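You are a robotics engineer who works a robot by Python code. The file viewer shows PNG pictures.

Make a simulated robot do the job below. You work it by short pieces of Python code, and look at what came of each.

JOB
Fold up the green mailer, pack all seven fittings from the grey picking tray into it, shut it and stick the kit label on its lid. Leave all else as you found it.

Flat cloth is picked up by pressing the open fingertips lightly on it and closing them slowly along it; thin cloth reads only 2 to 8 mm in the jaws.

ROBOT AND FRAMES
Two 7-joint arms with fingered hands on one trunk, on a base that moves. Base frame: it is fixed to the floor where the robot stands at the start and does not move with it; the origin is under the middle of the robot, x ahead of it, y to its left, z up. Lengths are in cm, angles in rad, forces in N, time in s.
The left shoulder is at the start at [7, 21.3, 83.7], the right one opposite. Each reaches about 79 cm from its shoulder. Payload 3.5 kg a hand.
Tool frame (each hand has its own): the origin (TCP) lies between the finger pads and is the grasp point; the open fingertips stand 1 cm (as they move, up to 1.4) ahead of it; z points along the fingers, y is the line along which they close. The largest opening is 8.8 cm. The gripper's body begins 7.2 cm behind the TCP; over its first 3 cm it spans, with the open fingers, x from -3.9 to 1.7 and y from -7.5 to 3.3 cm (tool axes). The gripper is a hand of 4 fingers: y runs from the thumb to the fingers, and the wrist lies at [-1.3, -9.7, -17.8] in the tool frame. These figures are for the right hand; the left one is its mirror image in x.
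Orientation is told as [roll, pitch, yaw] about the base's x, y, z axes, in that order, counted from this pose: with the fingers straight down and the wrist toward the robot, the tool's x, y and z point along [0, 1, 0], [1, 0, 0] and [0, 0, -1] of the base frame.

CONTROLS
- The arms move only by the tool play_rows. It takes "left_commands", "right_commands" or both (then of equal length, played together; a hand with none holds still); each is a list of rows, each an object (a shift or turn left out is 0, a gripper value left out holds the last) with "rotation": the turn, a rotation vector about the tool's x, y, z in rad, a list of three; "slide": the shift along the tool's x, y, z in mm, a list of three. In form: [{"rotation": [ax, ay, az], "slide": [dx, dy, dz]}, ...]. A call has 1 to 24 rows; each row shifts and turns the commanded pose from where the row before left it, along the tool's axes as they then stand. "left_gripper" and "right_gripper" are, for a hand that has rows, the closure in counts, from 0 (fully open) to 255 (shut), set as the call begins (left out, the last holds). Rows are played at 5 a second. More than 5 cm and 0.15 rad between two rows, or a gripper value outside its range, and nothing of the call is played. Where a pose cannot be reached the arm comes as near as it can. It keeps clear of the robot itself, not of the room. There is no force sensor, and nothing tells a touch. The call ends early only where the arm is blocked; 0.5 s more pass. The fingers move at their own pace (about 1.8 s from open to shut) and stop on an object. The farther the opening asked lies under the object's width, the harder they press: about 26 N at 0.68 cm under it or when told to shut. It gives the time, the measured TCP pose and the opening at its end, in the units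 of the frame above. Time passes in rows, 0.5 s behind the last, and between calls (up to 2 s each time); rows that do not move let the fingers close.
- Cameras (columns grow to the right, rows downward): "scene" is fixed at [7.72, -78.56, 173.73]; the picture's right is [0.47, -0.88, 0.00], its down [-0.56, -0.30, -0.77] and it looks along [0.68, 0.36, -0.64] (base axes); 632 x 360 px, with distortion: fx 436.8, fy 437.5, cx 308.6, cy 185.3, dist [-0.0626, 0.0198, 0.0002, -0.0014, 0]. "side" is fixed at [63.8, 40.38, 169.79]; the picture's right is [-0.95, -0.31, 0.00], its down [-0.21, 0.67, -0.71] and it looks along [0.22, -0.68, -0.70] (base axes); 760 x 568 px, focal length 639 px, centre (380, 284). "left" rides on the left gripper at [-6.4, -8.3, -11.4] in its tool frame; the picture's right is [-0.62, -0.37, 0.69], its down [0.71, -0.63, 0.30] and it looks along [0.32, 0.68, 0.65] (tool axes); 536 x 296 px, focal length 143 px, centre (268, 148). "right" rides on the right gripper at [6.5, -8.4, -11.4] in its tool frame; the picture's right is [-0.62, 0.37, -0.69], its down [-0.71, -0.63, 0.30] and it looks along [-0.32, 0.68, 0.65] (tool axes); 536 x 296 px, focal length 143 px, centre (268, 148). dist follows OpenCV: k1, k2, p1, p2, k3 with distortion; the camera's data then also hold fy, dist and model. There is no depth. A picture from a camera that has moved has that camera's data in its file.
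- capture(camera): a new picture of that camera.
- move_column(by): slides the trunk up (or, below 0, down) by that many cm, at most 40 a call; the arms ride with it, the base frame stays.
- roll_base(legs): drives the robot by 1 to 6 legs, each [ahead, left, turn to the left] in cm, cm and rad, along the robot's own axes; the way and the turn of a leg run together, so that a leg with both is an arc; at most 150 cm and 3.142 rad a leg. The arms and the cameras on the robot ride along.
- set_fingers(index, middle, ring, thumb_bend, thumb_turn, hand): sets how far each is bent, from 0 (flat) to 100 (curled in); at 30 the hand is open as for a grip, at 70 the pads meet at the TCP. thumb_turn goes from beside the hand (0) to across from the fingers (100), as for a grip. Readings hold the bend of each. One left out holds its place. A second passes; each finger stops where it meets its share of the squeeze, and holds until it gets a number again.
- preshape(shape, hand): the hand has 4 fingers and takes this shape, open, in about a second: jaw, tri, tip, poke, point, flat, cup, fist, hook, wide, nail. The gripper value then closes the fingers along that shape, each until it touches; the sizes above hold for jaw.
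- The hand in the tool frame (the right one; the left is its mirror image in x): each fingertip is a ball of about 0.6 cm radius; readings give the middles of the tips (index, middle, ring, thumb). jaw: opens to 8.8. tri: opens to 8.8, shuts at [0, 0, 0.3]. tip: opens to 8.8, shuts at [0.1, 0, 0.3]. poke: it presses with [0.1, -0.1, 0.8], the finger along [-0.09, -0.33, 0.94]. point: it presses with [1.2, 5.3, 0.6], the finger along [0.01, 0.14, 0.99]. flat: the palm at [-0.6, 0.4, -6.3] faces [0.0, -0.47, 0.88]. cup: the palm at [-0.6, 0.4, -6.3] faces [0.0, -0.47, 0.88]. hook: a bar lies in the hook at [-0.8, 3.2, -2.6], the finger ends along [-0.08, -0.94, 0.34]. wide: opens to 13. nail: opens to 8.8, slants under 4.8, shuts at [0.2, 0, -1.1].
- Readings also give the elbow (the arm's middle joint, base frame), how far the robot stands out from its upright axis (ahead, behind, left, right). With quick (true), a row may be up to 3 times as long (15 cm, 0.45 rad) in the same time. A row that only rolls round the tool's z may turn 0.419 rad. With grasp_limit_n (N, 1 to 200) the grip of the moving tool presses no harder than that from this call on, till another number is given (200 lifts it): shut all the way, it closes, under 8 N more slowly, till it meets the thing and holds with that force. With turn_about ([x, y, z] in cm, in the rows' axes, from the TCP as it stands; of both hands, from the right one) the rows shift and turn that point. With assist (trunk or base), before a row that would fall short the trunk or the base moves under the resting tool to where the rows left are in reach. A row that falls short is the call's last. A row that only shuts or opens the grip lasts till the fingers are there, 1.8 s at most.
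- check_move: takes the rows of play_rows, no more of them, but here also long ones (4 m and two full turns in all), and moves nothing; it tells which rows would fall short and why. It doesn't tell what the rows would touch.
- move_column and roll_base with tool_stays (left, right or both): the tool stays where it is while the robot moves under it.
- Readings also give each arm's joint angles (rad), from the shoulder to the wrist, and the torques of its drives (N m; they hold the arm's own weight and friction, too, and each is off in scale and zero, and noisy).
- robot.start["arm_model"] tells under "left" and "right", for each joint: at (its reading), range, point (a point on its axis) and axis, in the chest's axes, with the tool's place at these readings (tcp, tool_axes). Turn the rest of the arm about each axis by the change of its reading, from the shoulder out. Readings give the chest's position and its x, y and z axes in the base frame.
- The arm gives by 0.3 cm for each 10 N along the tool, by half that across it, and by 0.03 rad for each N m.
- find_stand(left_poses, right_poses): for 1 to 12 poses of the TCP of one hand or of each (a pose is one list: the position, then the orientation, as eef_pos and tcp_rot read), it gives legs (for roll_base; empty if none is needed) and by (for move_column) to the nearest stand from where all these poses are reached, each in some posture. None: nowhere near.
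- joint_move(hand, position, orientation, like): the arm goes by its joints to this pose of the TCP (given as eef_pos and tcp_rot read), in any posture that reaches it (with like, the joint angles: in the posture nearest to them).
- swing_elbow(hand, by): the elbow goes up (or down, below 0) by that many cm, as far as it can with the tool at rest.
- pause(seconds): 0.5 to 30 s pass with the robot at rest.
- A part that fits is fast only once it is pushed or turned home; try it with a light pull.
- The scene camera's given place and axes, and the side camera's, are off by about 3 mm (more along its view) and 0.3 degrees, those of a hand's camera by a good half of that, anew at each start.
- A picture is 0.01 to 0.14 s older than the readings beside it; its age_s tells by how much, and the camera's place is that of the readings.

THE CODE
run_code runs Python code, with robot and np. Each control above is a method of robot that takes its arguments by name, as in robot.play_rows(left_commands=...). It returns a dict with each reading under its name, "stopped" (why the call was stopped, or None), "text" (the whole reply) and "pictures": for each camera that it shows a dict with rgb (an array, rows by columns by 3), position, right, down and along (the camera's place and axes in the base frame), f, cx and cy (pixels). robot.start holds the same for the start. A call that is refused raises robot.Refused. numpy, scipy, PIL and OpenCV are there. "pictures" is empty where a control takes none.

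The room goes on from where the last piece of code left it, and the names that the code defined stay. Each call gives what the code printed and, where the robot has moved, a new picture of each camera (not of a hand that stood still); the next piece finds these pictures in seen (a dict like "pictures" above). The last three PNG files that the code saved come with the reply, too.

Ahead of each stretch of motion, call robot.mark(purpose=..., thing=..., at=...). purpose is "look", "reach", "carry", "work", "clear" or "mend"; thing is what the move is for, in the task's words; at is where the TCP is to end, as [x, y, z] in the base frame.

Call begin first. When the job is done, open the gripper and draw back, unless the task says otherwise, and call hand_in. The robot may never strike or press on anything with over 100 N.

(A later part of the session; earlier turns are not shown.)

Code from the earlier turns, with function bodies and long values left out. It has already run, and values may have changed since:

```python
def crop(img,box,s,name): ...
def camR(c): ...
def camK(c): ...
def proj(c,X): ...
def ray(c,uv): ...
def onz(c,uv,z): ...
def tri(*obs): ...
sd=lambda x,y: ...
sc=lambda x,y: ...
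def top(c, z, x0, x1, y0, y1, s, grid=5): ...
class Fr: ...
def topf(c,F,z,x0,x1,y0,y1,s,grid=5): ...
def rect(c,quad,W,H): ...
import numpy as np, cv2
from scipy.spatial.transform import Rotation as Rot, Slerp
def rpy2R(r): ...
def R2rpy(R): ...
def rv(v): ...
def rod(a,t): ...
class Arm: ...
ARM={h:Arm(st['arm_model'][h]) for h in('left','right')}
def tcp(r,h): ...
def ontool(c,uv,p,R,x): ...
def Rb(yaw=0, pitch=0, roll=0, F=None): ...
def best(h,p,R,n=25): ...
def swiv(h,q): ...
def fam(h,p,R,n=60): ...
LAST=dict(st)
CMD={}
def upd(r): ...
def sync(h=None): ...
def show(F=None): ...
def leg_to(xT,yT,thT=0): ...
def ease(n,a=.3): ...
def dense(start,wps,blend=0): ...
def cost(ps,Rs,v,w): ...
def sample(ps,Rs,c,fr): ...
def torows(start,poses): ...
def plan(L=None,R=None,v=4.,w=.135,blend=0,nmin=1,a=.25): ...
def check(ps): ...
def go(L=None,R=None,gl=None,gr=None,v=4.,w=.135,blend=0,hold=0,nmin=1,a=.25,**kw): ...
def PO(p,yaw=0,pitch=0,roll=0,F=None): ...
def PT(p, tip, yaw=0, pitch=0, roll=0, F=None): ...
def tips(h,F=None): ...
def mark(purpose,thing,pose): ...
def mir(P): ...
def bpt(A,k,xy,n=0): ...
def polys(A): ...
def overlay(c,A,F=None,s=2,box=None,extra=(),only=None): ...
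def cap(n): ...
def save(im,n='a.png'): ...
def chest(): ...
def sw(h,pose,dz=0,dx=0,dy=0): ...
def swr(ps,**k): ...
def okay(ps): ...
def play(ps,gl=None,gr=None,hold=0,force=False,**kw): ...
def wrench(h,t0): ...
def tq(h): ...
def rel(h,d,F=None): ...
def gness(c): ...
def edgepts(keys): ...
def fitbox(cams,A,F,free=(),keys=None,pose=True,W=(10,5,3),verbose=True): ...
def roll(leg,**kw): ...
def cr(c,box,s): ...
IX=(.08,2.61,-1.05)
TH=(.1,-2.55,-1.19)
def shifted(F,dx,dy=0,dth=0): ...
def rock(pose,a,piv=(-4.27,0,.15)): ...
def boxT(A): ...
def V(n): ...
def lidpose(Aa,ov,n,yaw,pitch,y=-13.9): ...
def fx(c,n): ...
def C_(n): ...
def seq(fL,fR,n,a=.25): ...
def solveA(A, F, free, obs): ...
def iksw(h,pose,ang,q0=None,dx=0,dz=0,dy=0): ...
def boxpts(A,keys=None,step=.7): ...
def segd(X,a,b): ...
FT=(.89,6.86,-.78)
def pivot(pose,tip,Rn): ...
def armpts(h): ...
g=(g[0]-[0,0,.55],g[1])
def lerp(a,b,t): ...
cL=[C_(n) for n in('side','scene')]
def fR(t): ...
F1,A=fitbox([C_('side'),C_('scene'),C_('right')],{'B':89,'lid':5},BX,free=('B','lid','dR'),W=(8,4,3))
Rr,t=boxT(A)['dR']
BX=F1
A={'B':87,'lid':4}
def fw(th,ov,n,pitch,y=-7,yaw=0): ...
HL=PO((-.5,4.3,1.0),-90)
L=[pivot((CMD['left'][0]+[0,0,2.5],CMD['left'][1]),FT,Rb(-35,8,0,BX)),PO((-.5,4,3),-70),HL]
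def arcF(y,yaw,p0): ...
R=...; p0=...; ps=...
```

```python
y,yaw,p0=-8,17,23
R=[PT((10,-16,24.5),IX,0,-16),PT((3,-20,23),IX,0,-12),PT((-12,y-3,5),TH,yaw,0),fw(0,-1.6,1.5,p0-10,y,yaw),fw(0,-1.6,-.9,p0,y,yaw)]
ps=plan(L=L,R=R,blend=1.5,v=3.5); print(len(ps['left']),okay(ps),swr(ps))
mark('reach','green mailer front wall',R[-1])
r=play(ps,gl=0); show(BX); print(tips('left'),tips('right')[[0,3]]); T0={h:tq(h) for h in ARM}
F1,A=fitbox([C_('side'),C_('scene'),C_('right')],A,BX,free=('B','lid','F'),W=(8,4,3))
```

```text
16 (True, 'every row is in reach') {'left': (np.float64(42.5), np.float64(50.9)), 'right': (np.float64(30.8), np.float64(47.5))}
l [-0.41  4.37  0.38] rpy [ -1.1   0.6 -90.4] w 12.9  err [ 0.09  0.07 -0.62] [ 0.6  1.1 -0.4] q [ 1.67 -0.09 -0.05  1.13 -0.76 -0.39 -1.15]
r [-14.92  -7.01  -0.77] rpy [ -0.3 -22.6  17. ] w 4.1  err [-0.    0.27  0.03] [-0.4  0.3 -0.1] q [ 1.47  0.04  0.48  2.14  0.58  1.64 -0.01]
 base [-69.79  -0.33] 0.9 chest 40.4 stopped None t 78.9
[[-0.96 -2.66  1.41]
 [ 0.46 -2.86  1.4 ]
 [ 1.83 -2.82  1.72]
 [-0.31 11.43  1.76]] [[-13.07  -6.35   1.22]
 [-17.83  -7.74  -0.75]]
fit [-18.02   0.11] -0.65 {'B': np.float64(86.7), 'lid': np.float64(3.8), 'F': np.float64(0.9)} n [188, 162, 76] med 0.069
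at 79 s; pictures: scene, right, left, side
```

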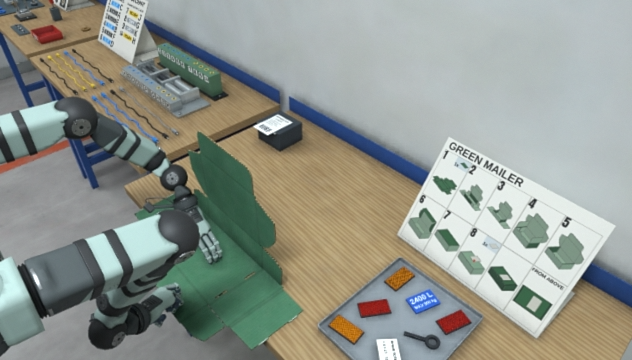

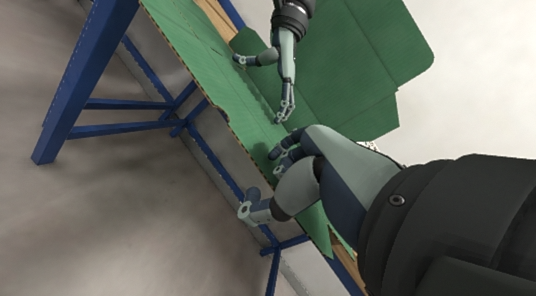

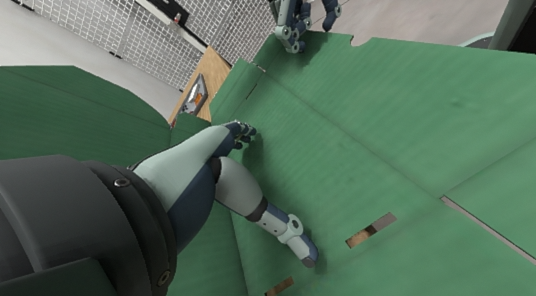

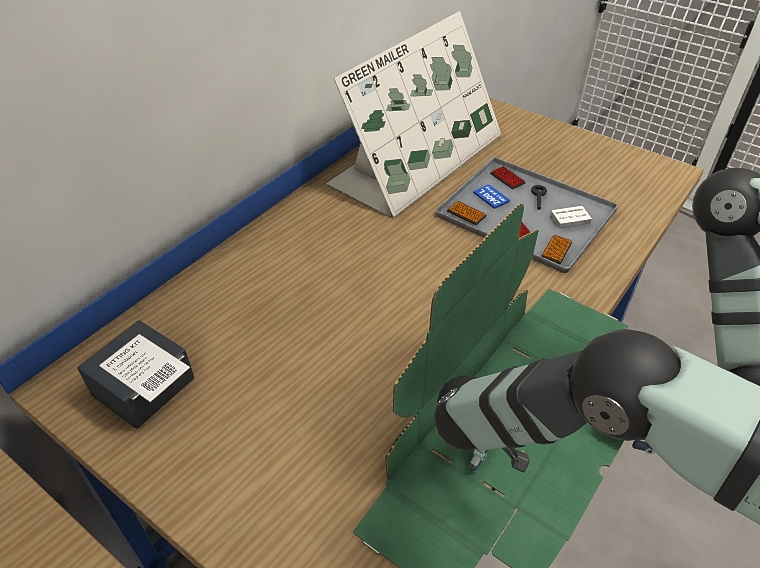

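```python
sync(); BX=F1
HL=PO((-.5,4.3,-1.25),-90,-2.5)
def fF(th): return fw(th,.85+.45*th/118,-.72,p0-(p0-4)*th/118,y,yaw*(1-th/118*.6))
mark('work','green mailer front wall',fF(118))
r=go(L=[HL],R=[fw(0,.85,-.9,p0,y,yaw)],v=.8); print(wrench('left',T0['left']),tips('left')[:,2],tips('right')[3])
r=play(seq(None,lambda t:fF(55*t),9)); show(BX); print(wrench('left',T0['left']),tips('left')[:,2],tips('right')[3],r['right_fingertips'][3])
A['F']=52; F1,A=fitbox([C_('side'),C_('scene'),C_('right')],A,BX,free=('B','lid','F'),W=(8,4,3))
```

```text
[-2.36  1.79 21.61] [0.63 0.81 1.03 0.84] [-15.31  -8.16  -0.72]
l [-0.55  3.95 -0.27] rpy [  0.5  -0.3 -90.4] w 13.0  err [-0.05 -0.35  0.98] [-2.8 -0.5 -0.4] q [ 1.65 -0.09 -0.05  1.13 -0.76 -0.35 -1.18]
r [-9.99 -7.87  4.72] rpy [  0.  -14.4  12.3] w 4.14  err [-0.04 -0.36 -0.08] [ 0.1 -0.2  0. ] q [ 1.6   0.37  0.84  2.21  0.81  1.28 -0.17]
 base [-69.78  -0.34] 0.9 chest 40.6 stopped None t 83.1
[-1.36 -2.05 20.56] [1.08 0.96 1.25 1.  ] [-12.79  -8.31   5.29] [0.17, -2.6, -1.25]
fit [-17.84   0.  ] -0.46 {'B': np.float64(86.7), 'lid': np.float64(3.4), 'F': np.float64(50.4)} n [210, 166, 79] med 0.089
at 83 s; pictures: scene, right, left, side
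```

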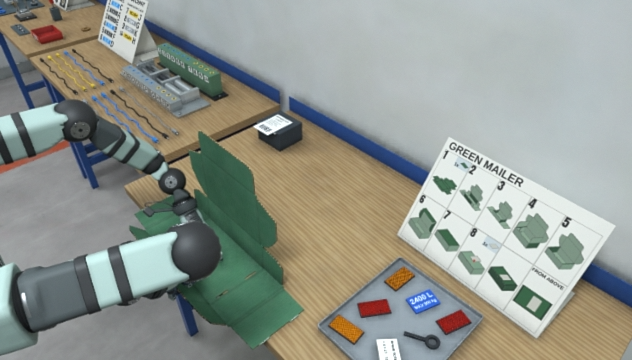

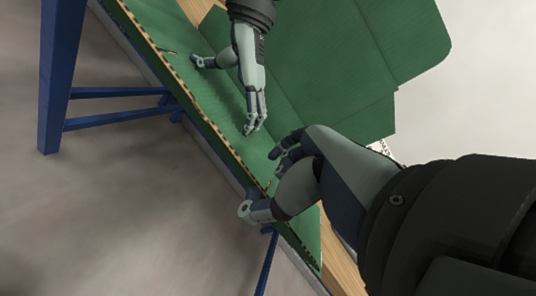

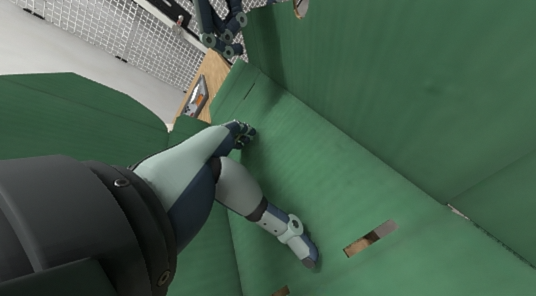

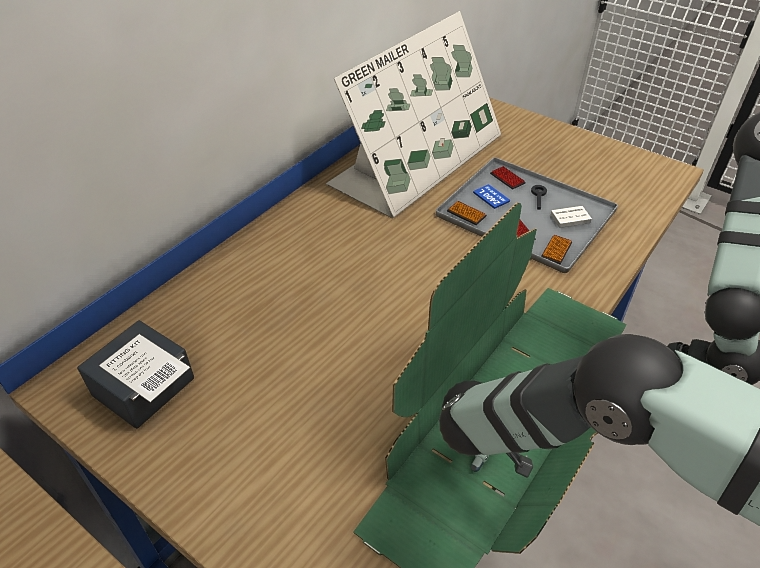

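```python
r=play(seq(None,lambda t:fF(55+64*t),10),hold=2); show(BX); print(tips('left')[:,2],tips('right')[3])
cL=[C_(n) for n in('side','scene','left','right')]; A['F']=116
F2,A2=fitbox(cL,A,BX,free=('F',),W=(8,4,3))
r=play(seq(None,lambda t:fF(119-39*t),6)); A['F']=89
cs=[C_(n) for n in('side','scene','left','right')]
F1,A=fitbox(cs,A,F2,free=('B','lid','F'),W=(8,4,3))
save(np.vstack([np.hstack([overlay(cL[2],A2,F2,s=1.5),overlay(cL[3],A2,F2,s=1.5)]),np.hstack([overlay(cs[2],A,F1,s=1.5),overlay(cs[3],A,F1,s=1.5)])]))
```

```text
l [-0.43  3.98 -0.27] rpy [  0.6  -0.2 -90. ] w 12.99  err [ 0.07 -0.32  0.98] [-2.7 -0.6 -0. ] q [ 1.65 -0.09 -0.05  1.13 -0.76 -0.34 -1.17]
r [-3.16 -7.9   5.39] rpy [ 0.2 -4.1  6.9] w 4.13  err [-0.11 -0.1   0.15] [ 0.2 -0.3  0.2] q [ 1.66  0.4   0.98  1.95  0.85  0.82 -0.26]
 base [-69.79  -0.33] 0.9 chest 40.6 stopped None t 85.7
[1.07 0.86 1.23 1.02] [-5.95 -7.7   6.42]
fit [-17.85   0.05] -0.37 {'F': np.float64(114.4)} n [183, 169, 70, 36] med 0.072
fit [-17.89   0.03] -0.26 {'B': np.float64(86.4), 'lid': np.float64(3.6), 'F': np.float64(88.4)} n [195, 165, 51, 54] med 0.086
at 88 s; pictures: scene, right, side, a.png
```

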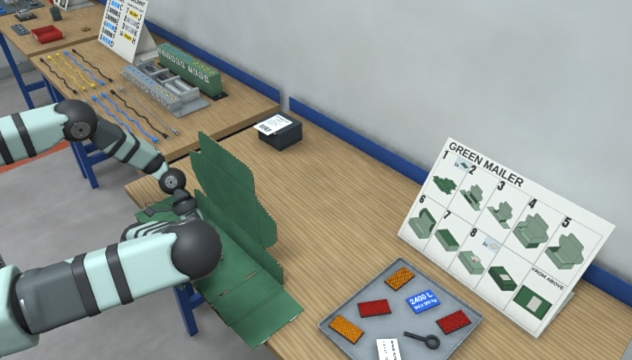

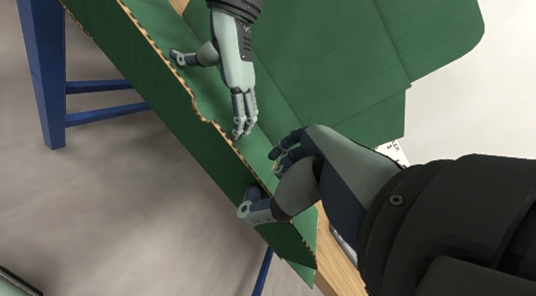

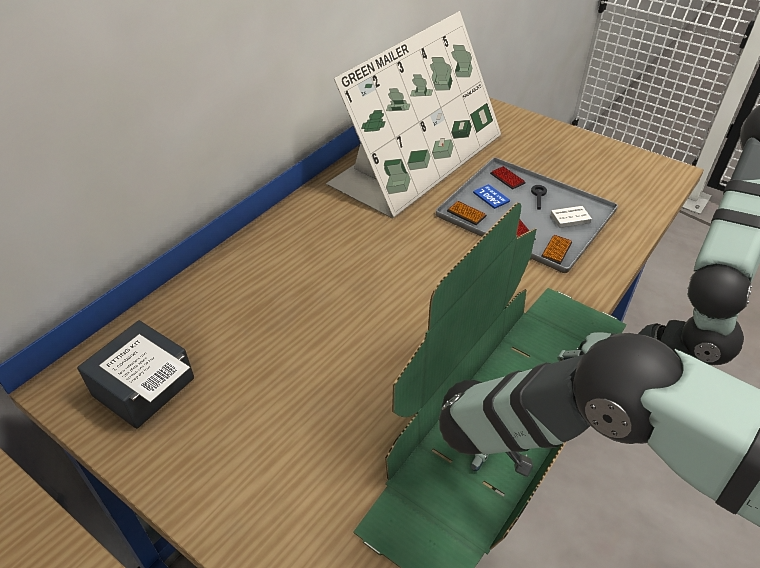

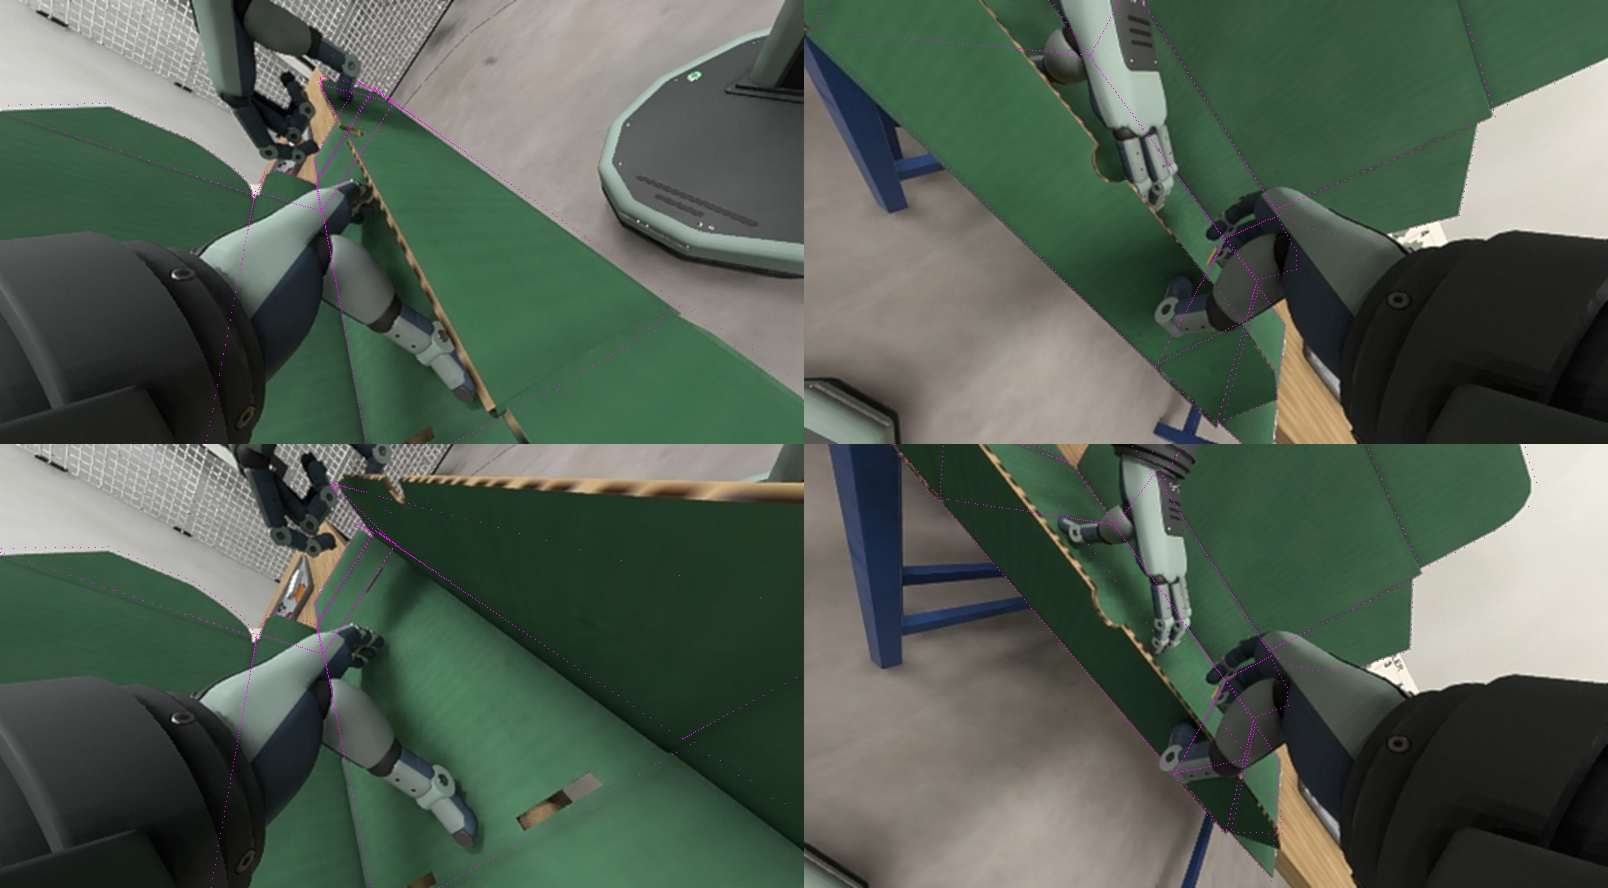

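```python
BX=F1
e=((-16.03,9),(-16.03,2))
solveA(A,BX,('F',),[(cs[2],'F',e,(400,28.7)),(cs[2],'F',e,(520,32))])
solveA(A,BX,('F',),[(cs[3],'F',((-16.03,9),(-16.03,-2)),((1020-804)/1.5,(497-444)/1.5)),(cs[3],'F',((-16.03,9),(-16.03,-2)),((1150-804)/1.5,(657-444)/1.5))])
Rr,t=boxT(A)['F']; print((tips('right')[3]-t)@Rr)
save(np.hstack([overlay(cs[0],A,s=4,box=(470,420,610,568)),overlay(cs[3],A,s=4,box=(130,20,300,168))]))
```

```text
{'F': 81.6} res [-1.2  0.8]
{'F': 77.1} res [ 1.4 -1.6]
[-14.63  -7.99  -1.86]
at 88 s; pictures: a.png
```

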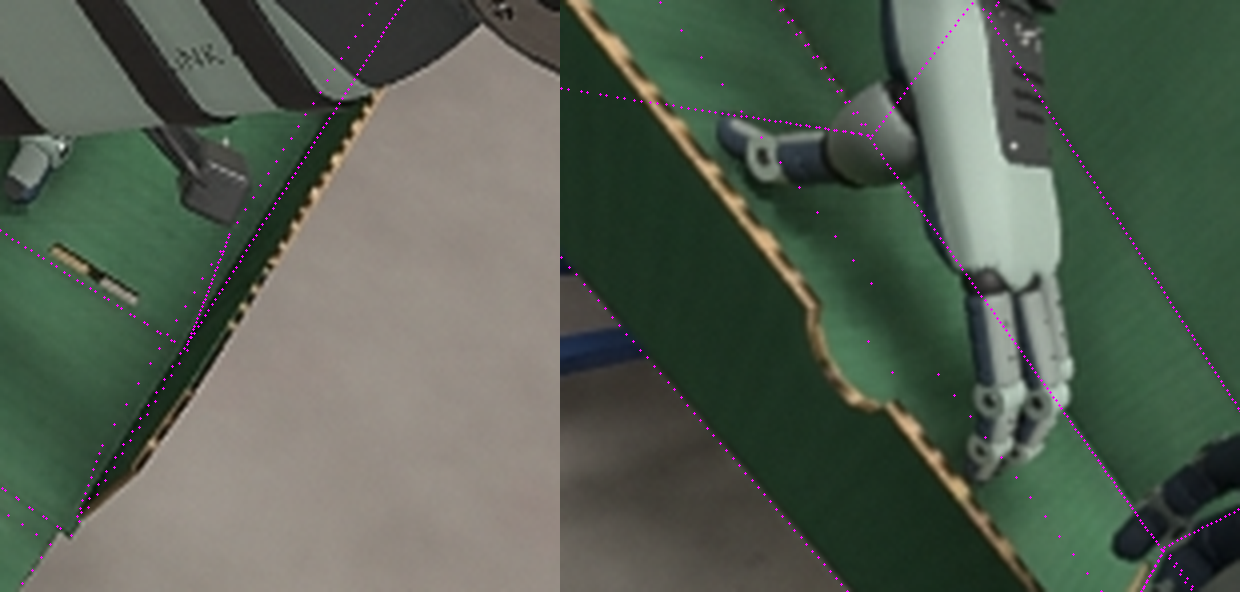

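```python
print(LAST['right_fingertips'][3])
def fF(th,n=-.72): t=min(th/118,1); return fw(th,.85+.45*t,n,p0-(p0-4)*t,y,yaw*(1-t*.6))
mark('work','green mailer front wall',fF(127))
r=play(seq(None,lambda t:fF(80+47*t),7),hold=4); print(tips('right')[3],r['right_fingertips'][3])
cl=C_('right')
r=play(seq(None,lambda t:fF(127-52*t),7)); print(tips('right')[3],r['right_fingertips'][3])
cs=[C_(n) for n in('side','scene','left','right')]; A['F']=88
save(np.hstack([overlay(cs[0],A,s=4,box=(470,420,610,568)),overlay(cs[3],A,s=4,box=(130,20,300,168),only=['F']),overlay(cl,{'F':124},s=4,box=(130,20,300,168),only=['F'])]))
```

```text
[0.2, -2.65, -1.12]
[-5.09 -8.11  6.02] [0.16, -2.64, -1.24]
[-10.8   -8.22   6.7 ] [0.13, -2.73, -1.23]
at 92 s; pictures: scene, right, side, a.png
```

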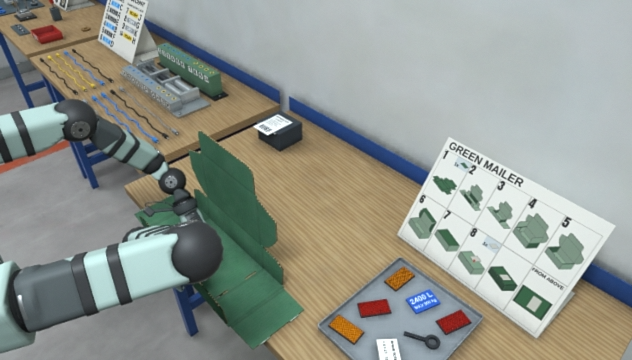

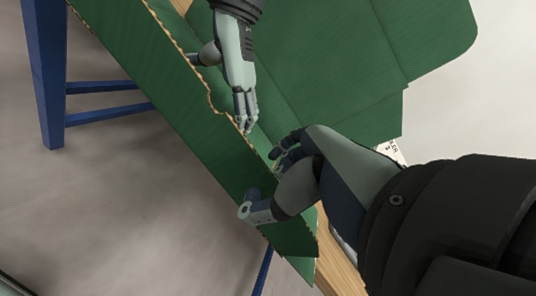

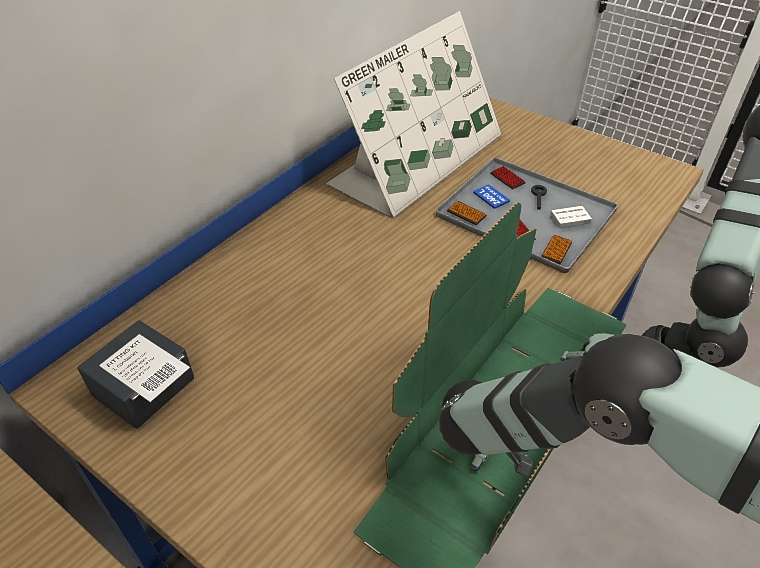

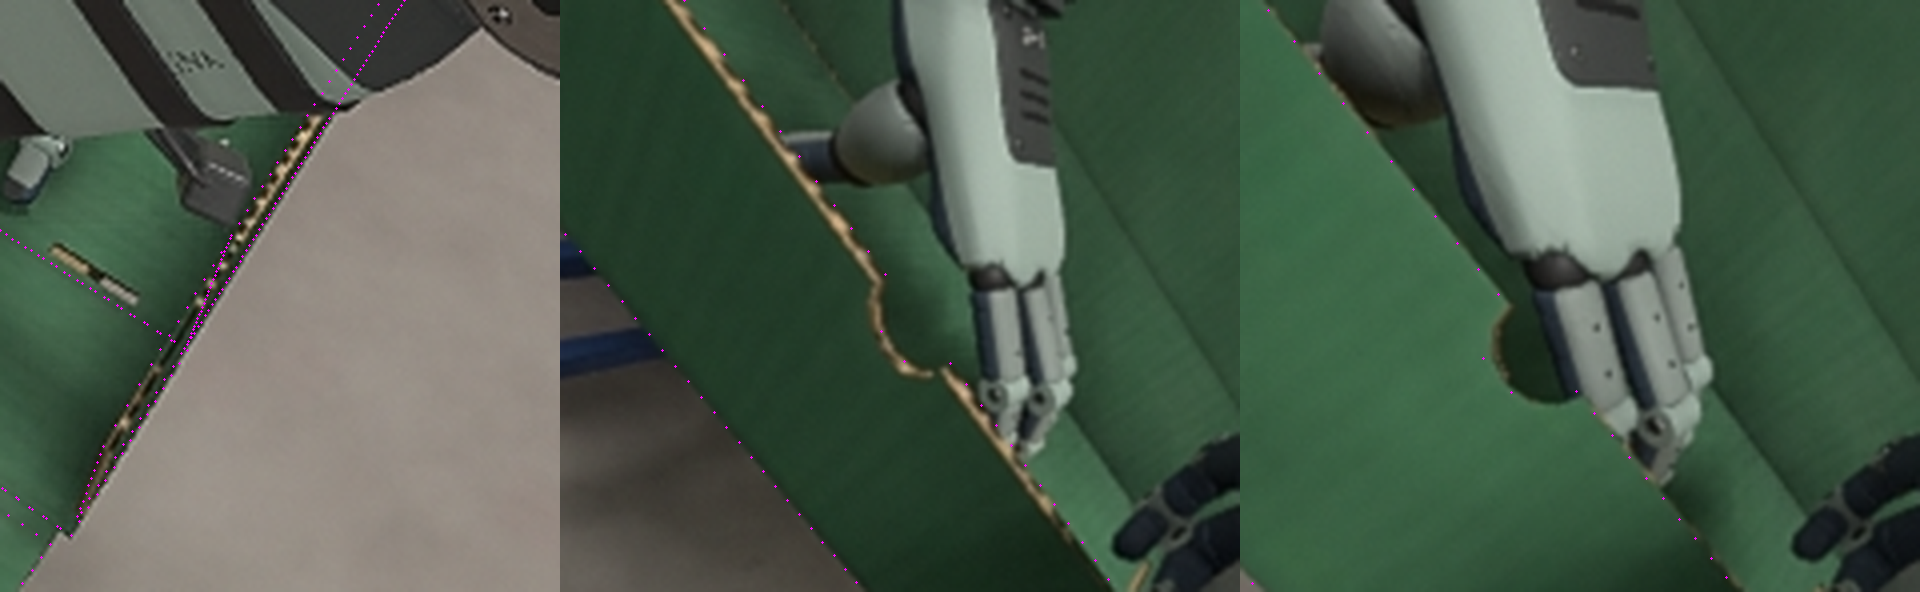

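```python
A={'B':87,'lid':3.6,'F':89}
def earT(k,phi,r,z,n=-.72):
    # point beside an ear: k like 'eFR'; r from its hinge, z up the wall
    sx=-1 if k[1]=='F' else 1; sy=1 if k[2]=='L' else -1
    A2=dict(A); A2[k]=phi; return bpt(A2,k,(sx*(8.2+z),sy*(12.58+r)),n)
def fE(phi,n=-.72,z=4.7): return PT(earT('eFR',phi,6,z,n),TH,10+phi*.7,4)
R=[PT((-10.2,-13,6.2),TH,10,6),fE(0,-1.5)]+[fE(p) for p in np.linspace(8,124,14)]
mark('work','green mailer front right ear',R[-1])
ps=plan(R=R,v=1.5,w=.11,blend=.5); print(len(ps['right']),okay(ps),swr(ps))
r=play(ps,hold=3); show(BX); print(tips('right')[[0,3]]); cl=C_('right'); cl2=C_('left')
r=play(seq(None,lambda t:fE(124-50*t),6))
cs=[C_(n) for n in('side','scene','left','right')]; A['eFR']=88
save(np.vstack([np.hstack([overlay(cs[3],A,s=3,box=(100,40,380,296),only=['F','eFR','base']),overlay(cl,dict(A,eFR=122),s=3,box=(100,40,380,296),only=['F','eFR','base'])])]))
```

```text
27 (True, 'every row is in reach') {'right': (np.float64(32.5), np.float64(48.2))}
l [-0.61  4.05 -0.21] rpy [  0.6  -0.3 -90.7] w 12.99  err [-0.02 -0.33  1.04] [-2.8 -0.6 -0.3] q [ 1.62 -0.09 -0.05  1.1  -0.76 -0.35 -1.18]
r [-3.08 -7.47  4.08] rpy [-0.1 -4.1 96.4] w 4.03  err [ 0.04 -0.27  0.1 ] [ 0.1 -0.1 -0.4] q [ 1.74  0.34  0.49  1.44 -0.17 -0.54 -1.78]
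 base [-69.78  -0.34] 0.9 chest 41.5 stopped None t 99.0
[[ -3.44  -5.01   5.34]
 [ -3.14 -10.28   5.07]]
at 101 s; pictures: scene, right, side, a.png
```

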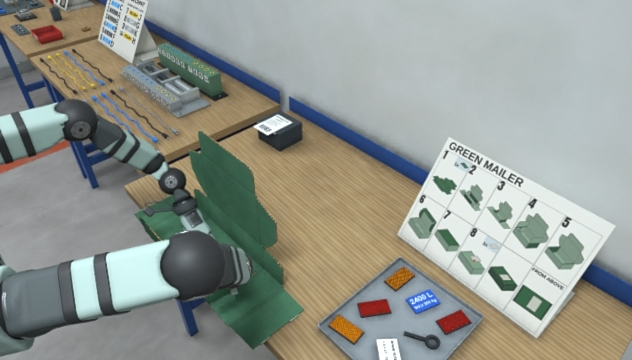

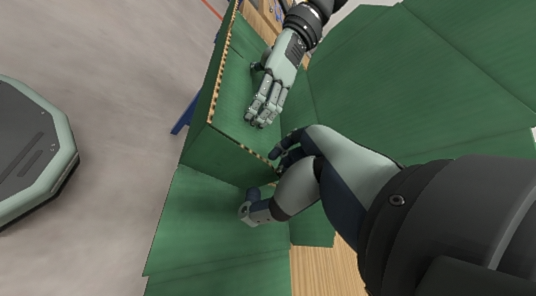

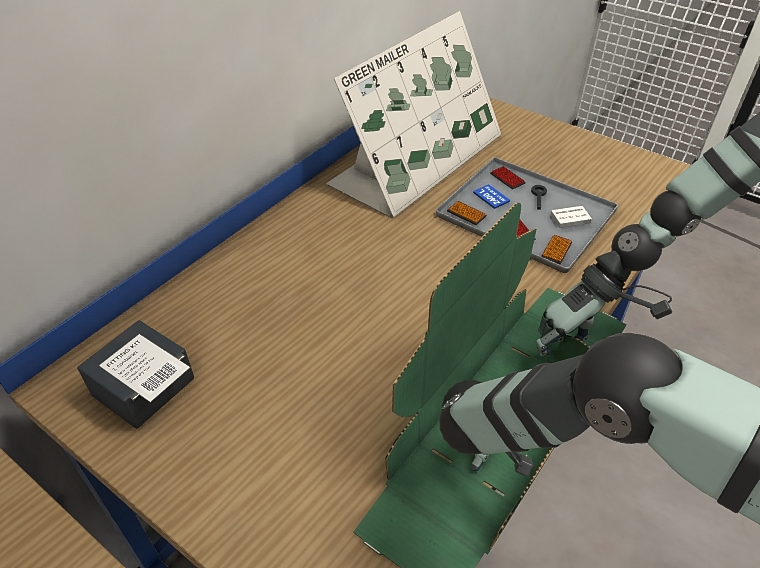

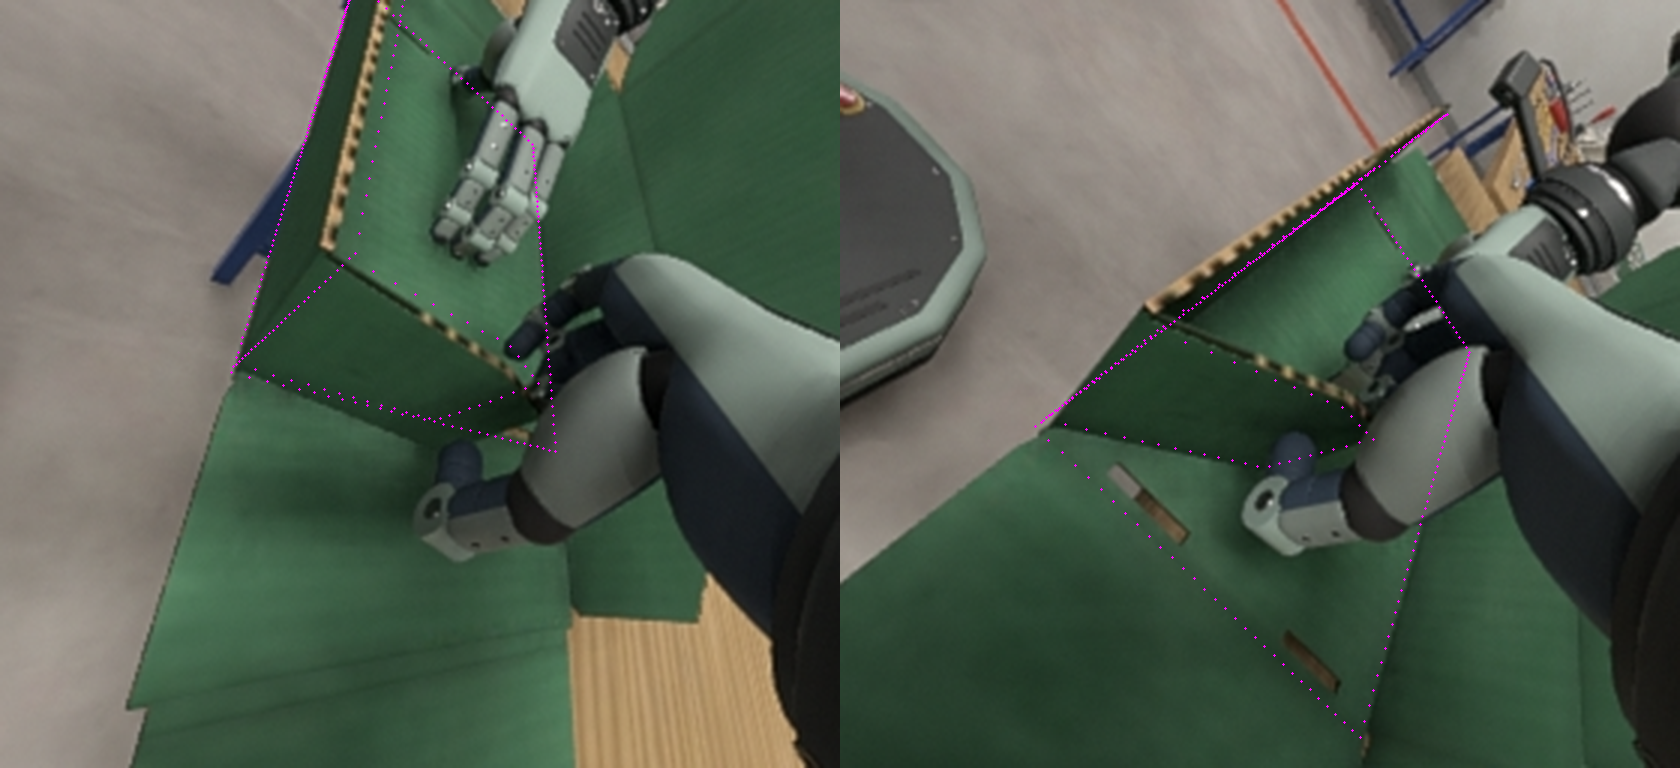

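```python
u=lambda x,y:(100+x/3,40+y/3)
A2=solveA(A,BX,('F','eFR'),[(cs[3],'F',(-16.03,-12.58),u(328,248)),(cs[3],'eFR',((-8.45,-12.58),(-8.45,-20)),u(400,435)),(cs[3],'eFR',((-15.8,-12.58),(-15.45,-17.7)),u(430,320))])
save(np.hstack([overlay(cs[2],A2,s=3,box=(220,0,536,200),only=['F','eFR','base']),overlay(cs[0],A2,s=4,box=(470,418,610,568),only=['F','eFL','base'])]))
```

```text
{'F': 85.2, 'eFR': 77.4} res [ 0.7 -1.8 -0.3  0.5]
at 101 s; pictures: a.png
```

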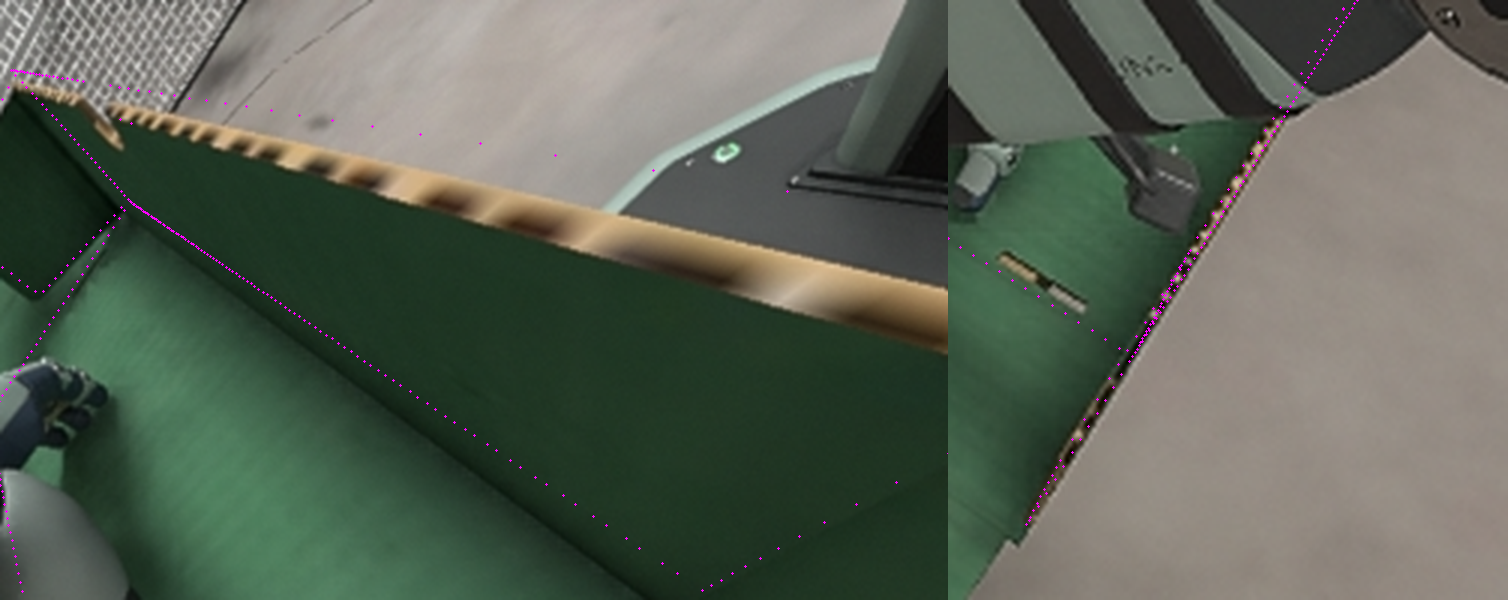

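```python
A.update(F=86.5)
def fE(phi,n=-.72,z=4.7): return PT(earT('eFR',phi,6,z,n),TH,min(10+phi*.7,100),4)
mark('work','green mailer front right ear',fE(135))
r=play(seq(None,lambda t:fE(74+61*t),8),hold=3); print(tips('right')[[0,3]]); cl=C_('right')
r=play(seq(None,lambda t:fE(135-60*t),8))
c=C_('right'); A['eFR']=88
save(np.vstack([np.hstack([overlay(c,A,s=3,box=(100,40,380,296),only=['F','eFR','base']),overlay(cl,dict(A,eFR=133),s=3,box=(100,40,380,296),only=['F','eFR','base'])])]))
```

```text
[[-4.45 -4.09  5.49]
 [-3.61 -9.29  5.3 ]]
at 105 s; pictures: scene, side, a.png
```

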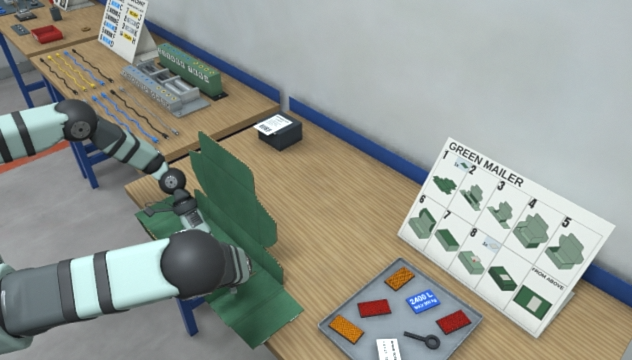

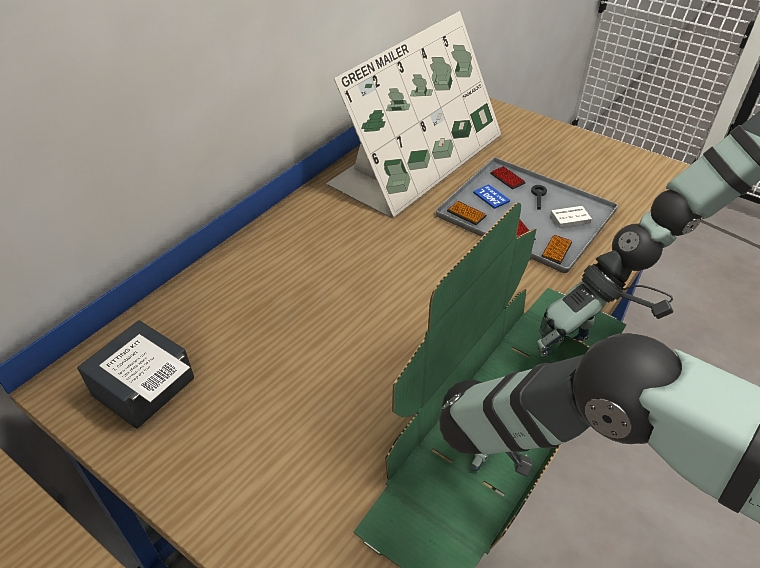

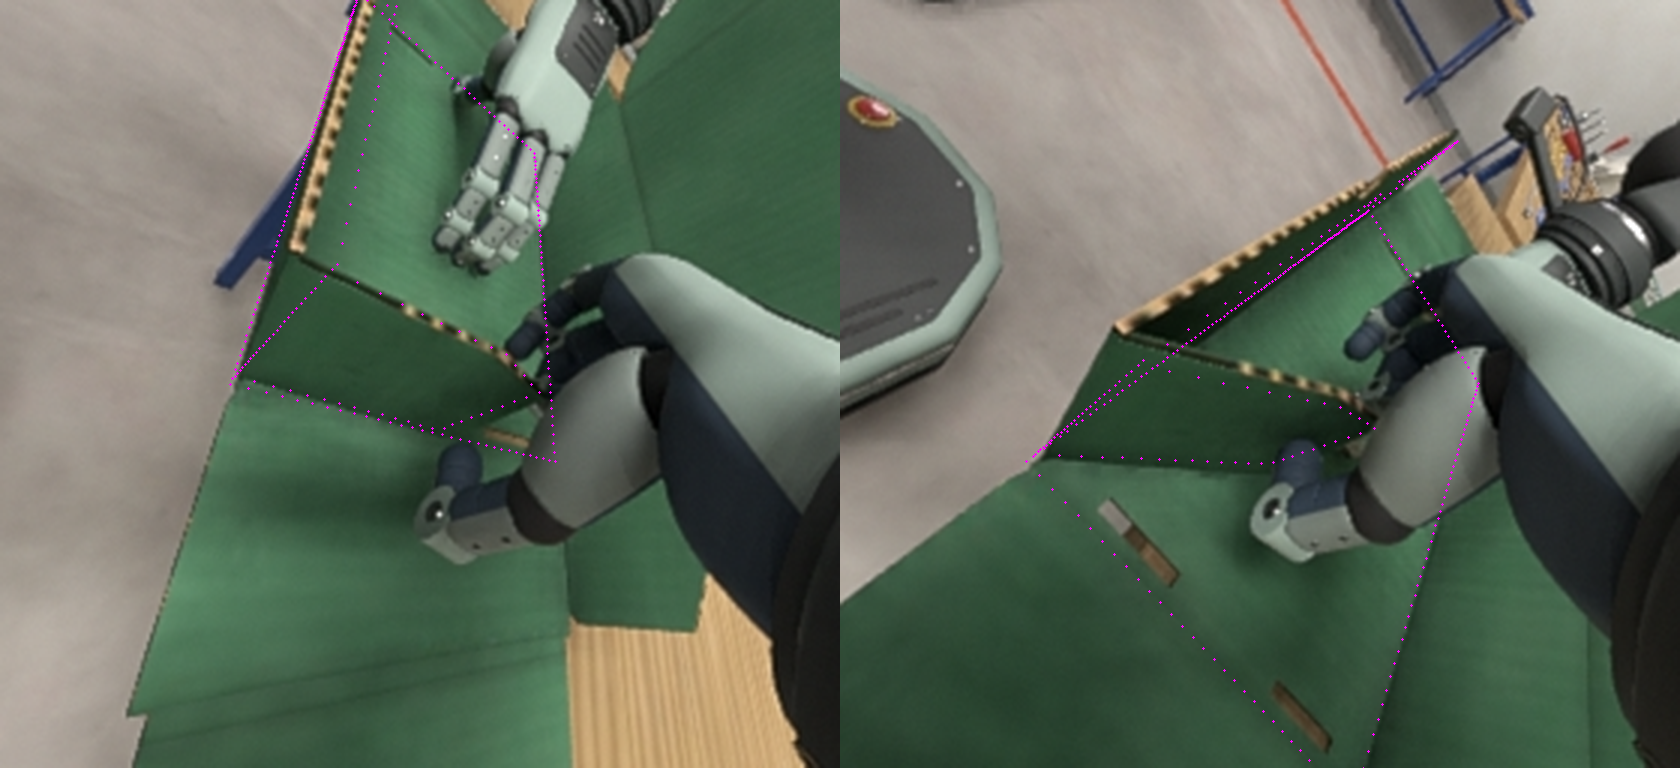

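```python
A=solveA(A,BX,('F','eFR'),[(c,'F',(-16.03,-12.58),u(297,247)),(c,'eFR',((-8.45,-12.58),(-8.45,-20)),u(400,425)),(c,'eFR',((-15.8,-12.58),(-15.45,-17.7)),u(410,311))])
IO=(.05,4.83,.22)
def fB(phi,n=-.72): return PT(earT('eBR',phi,6.2,2.4,n),IO,60+5*phi/135,8)
R=[rel('right',(.3,-.5,4.5)),PT((4,-23,8),IO,62,6),PT((11.6,-24,4),IO,60,8),PT((11.6,-19,2.6),IO,60,8)]
ps=plan(R=R,v=2.5,blend=1.2); print(len(ps['right']),okay(ps),swr(ps))
mark('reach','green mailer back right ear',R[-1])
r=play(ps,gr=0); show(BX); print(tips('right'),r['right_fingertips'])
```

```text
{'F': 80.8, 'eFR': 83.9} res [-0.2  0.5  0.  -0.1]
16 (True, 'every row is in reach') {'right': (np.float64(42.3), np.float64(55.6))}
l [-0.58  4.06 -0.24] rpy [  0.6  -0.2 -90.7] w 13.0  err [ 0.02 -0.32  1.01] [-2.7 -0.6 -0.3] q [ 1.65 -0.09 -0.05  1.12 -0.76 -0.35 -1.18]
r [  9.32 -23.46   2.24] rpy [-0.  -8.  59.9] w 8.21  err [ 0.08 -0.26  0.09] [ 0.  -0.  -0.1] q [ 1.52  0.58  0.6   0.95 -0.27 -0.6  -1.48]
 base [-69.78  -0.34] 0.9 chest 40.8 stopped None t 108.5
[[ 11.75 -19.26   2.7 ]
 [  9.64 -24.65   6.14]
 [ 10.58 -25.62   6.73]
 [  6.85 -27.66   1.36]] [[0.0, 4.87, 0.22], [-0.88, -0.32, -3.98], [-2.18, -0.6, -4.62], [0.03, -4.95, 0.19]]
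at 109 s; pictures: scene, right, side
```

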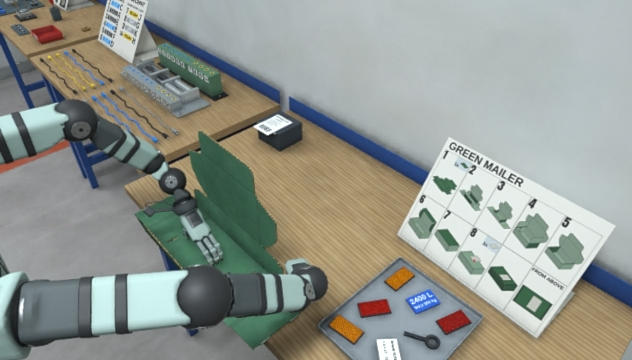

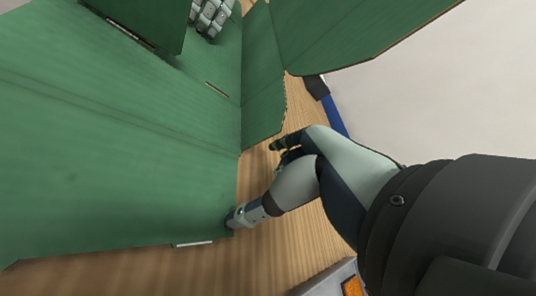

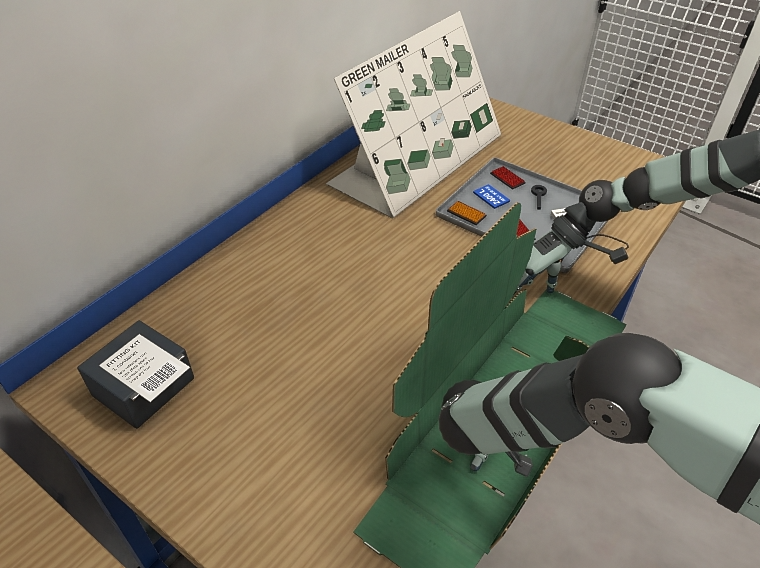

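```python
sync('right')
def fB(phi,n=-.72): return PT(earT('eBR',phi,5.6+.6*min(1,phi/60),2.4,n),IO,60+5*phi/135,8)
R=[PT((11,-18.3,2.6),IO,60,8)]+[fB(p) for p in np.linspace(0,137,16)]
mark('work','green mailer back right ear',R[-1])
ps=plan(R=R,v=1.4,blend=.4); print(len(ps['right']),okay(ps),swr(ps))
r=play(ps,hold=3); print(tips('right')[0],r['right_fingertips'][0]); cl=C_('right')
r=play(seq(None,lambda t:fB(137-62*t),7))
c=C_('right'); A['eBR']=88; on=['F','eFR','base','B','eBR']
save(np.vstack([np.hstack([overlay(c,A,s=3,box=(100,10,380,266),only=on),overlay(cl,dict(A,eBR=133),s=3,box=(100,10,380,266),only=on)])]))
```

```text
16 (True, 'every row is in reach') {'right': (np.float64(46.2), np.float64(54.8))}
[ 3.69 -8.29  2.91] [-0.02, 5.03, 0.09]
at 116 s; pictures: scene, right, side, a.png
```

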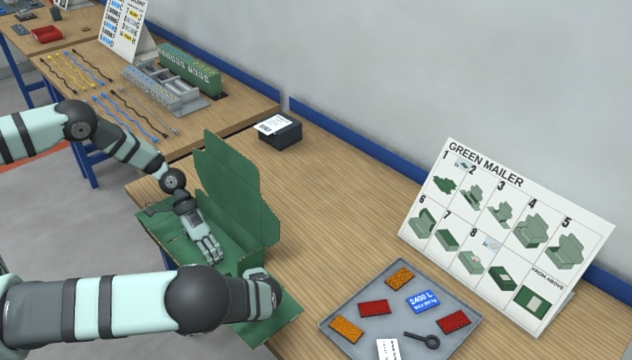

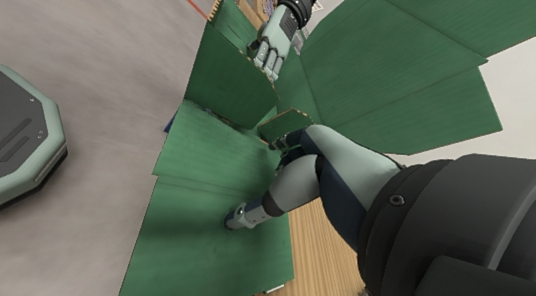

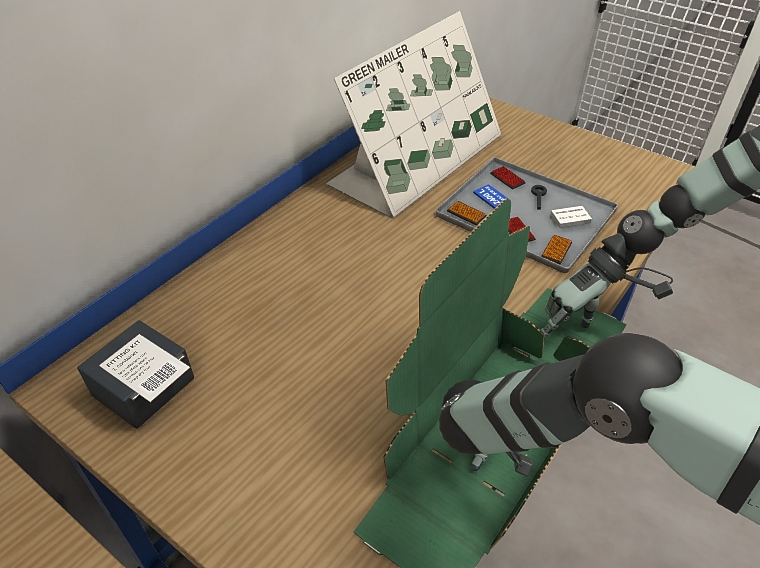

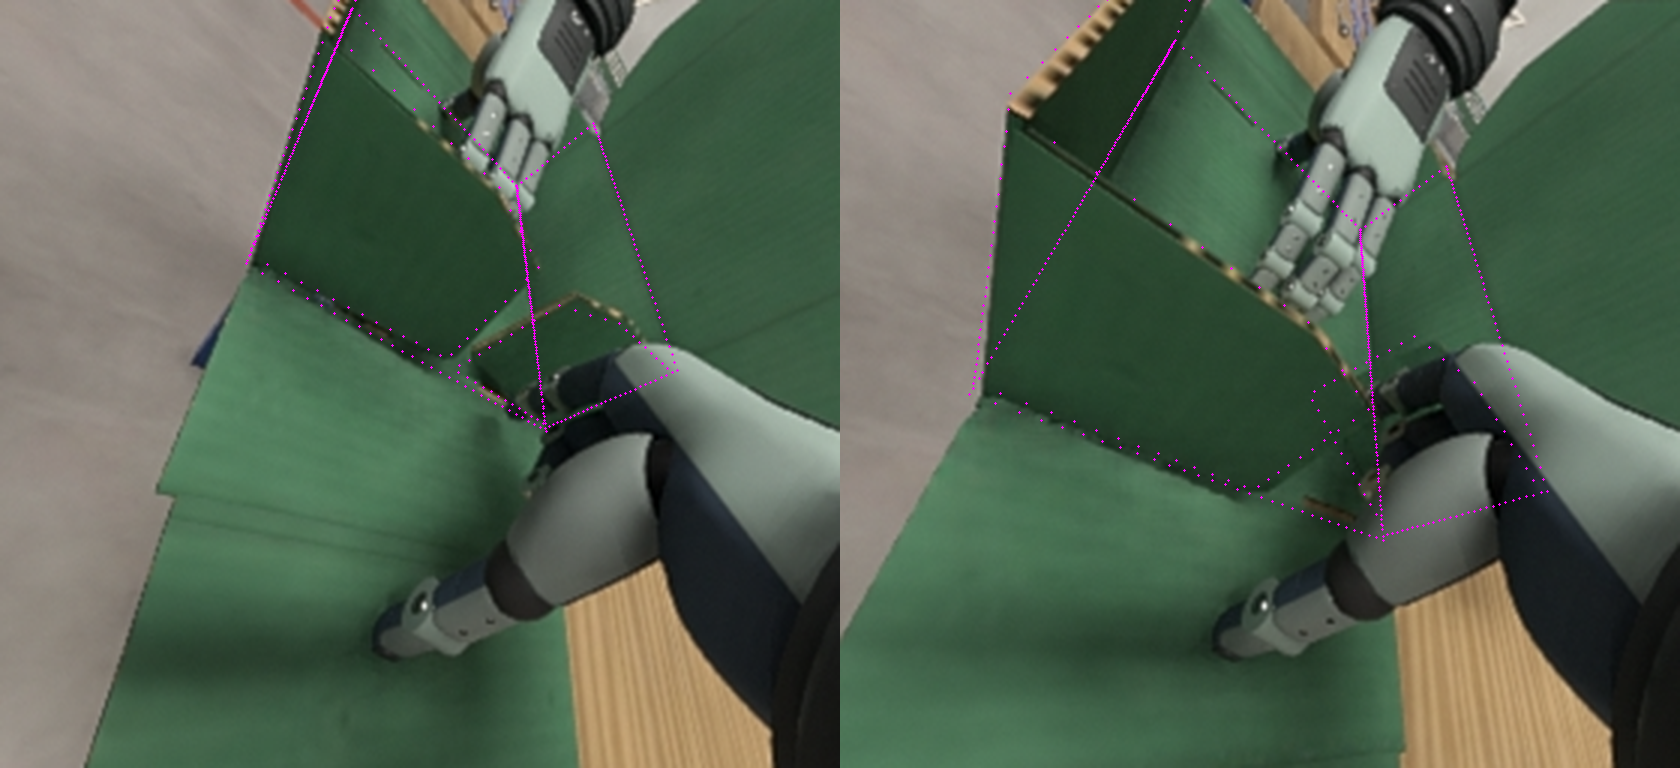

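```python
F1,A1=fitbox([V('side'),V('scene')],A,BX,free=('B','lid'),keys=['B','lid','tuck','dL','dR','eBL','oL','iL','oR','iR'],W=(8,4,3))
A.update(B=A1['B'],lid=A1['lid'])
u=lambda x,y:(100+x/3,10+y/3)
A=solveA(A,BX,('eBR',),[(c,'eBR',(14.2,-20.33),u(577,295)),(c,'eBR',(8.6,-20.2),u(470,352))])
save(overlay(V('side'),A,s=6,box=(480,270,640,390),only=['B','eBR','eFR','base','oR','iR']))
```

```text
fit [-17.93  -0.01] -0.32 {'B': np.float64(83.0), 'lid': np.float64(4.0)} n [184, 156] med 0.061
{'eBR': 92.7} res [-0.6 -0.5 -0.9  0.6]
at 116 s; pictures: a.png
```

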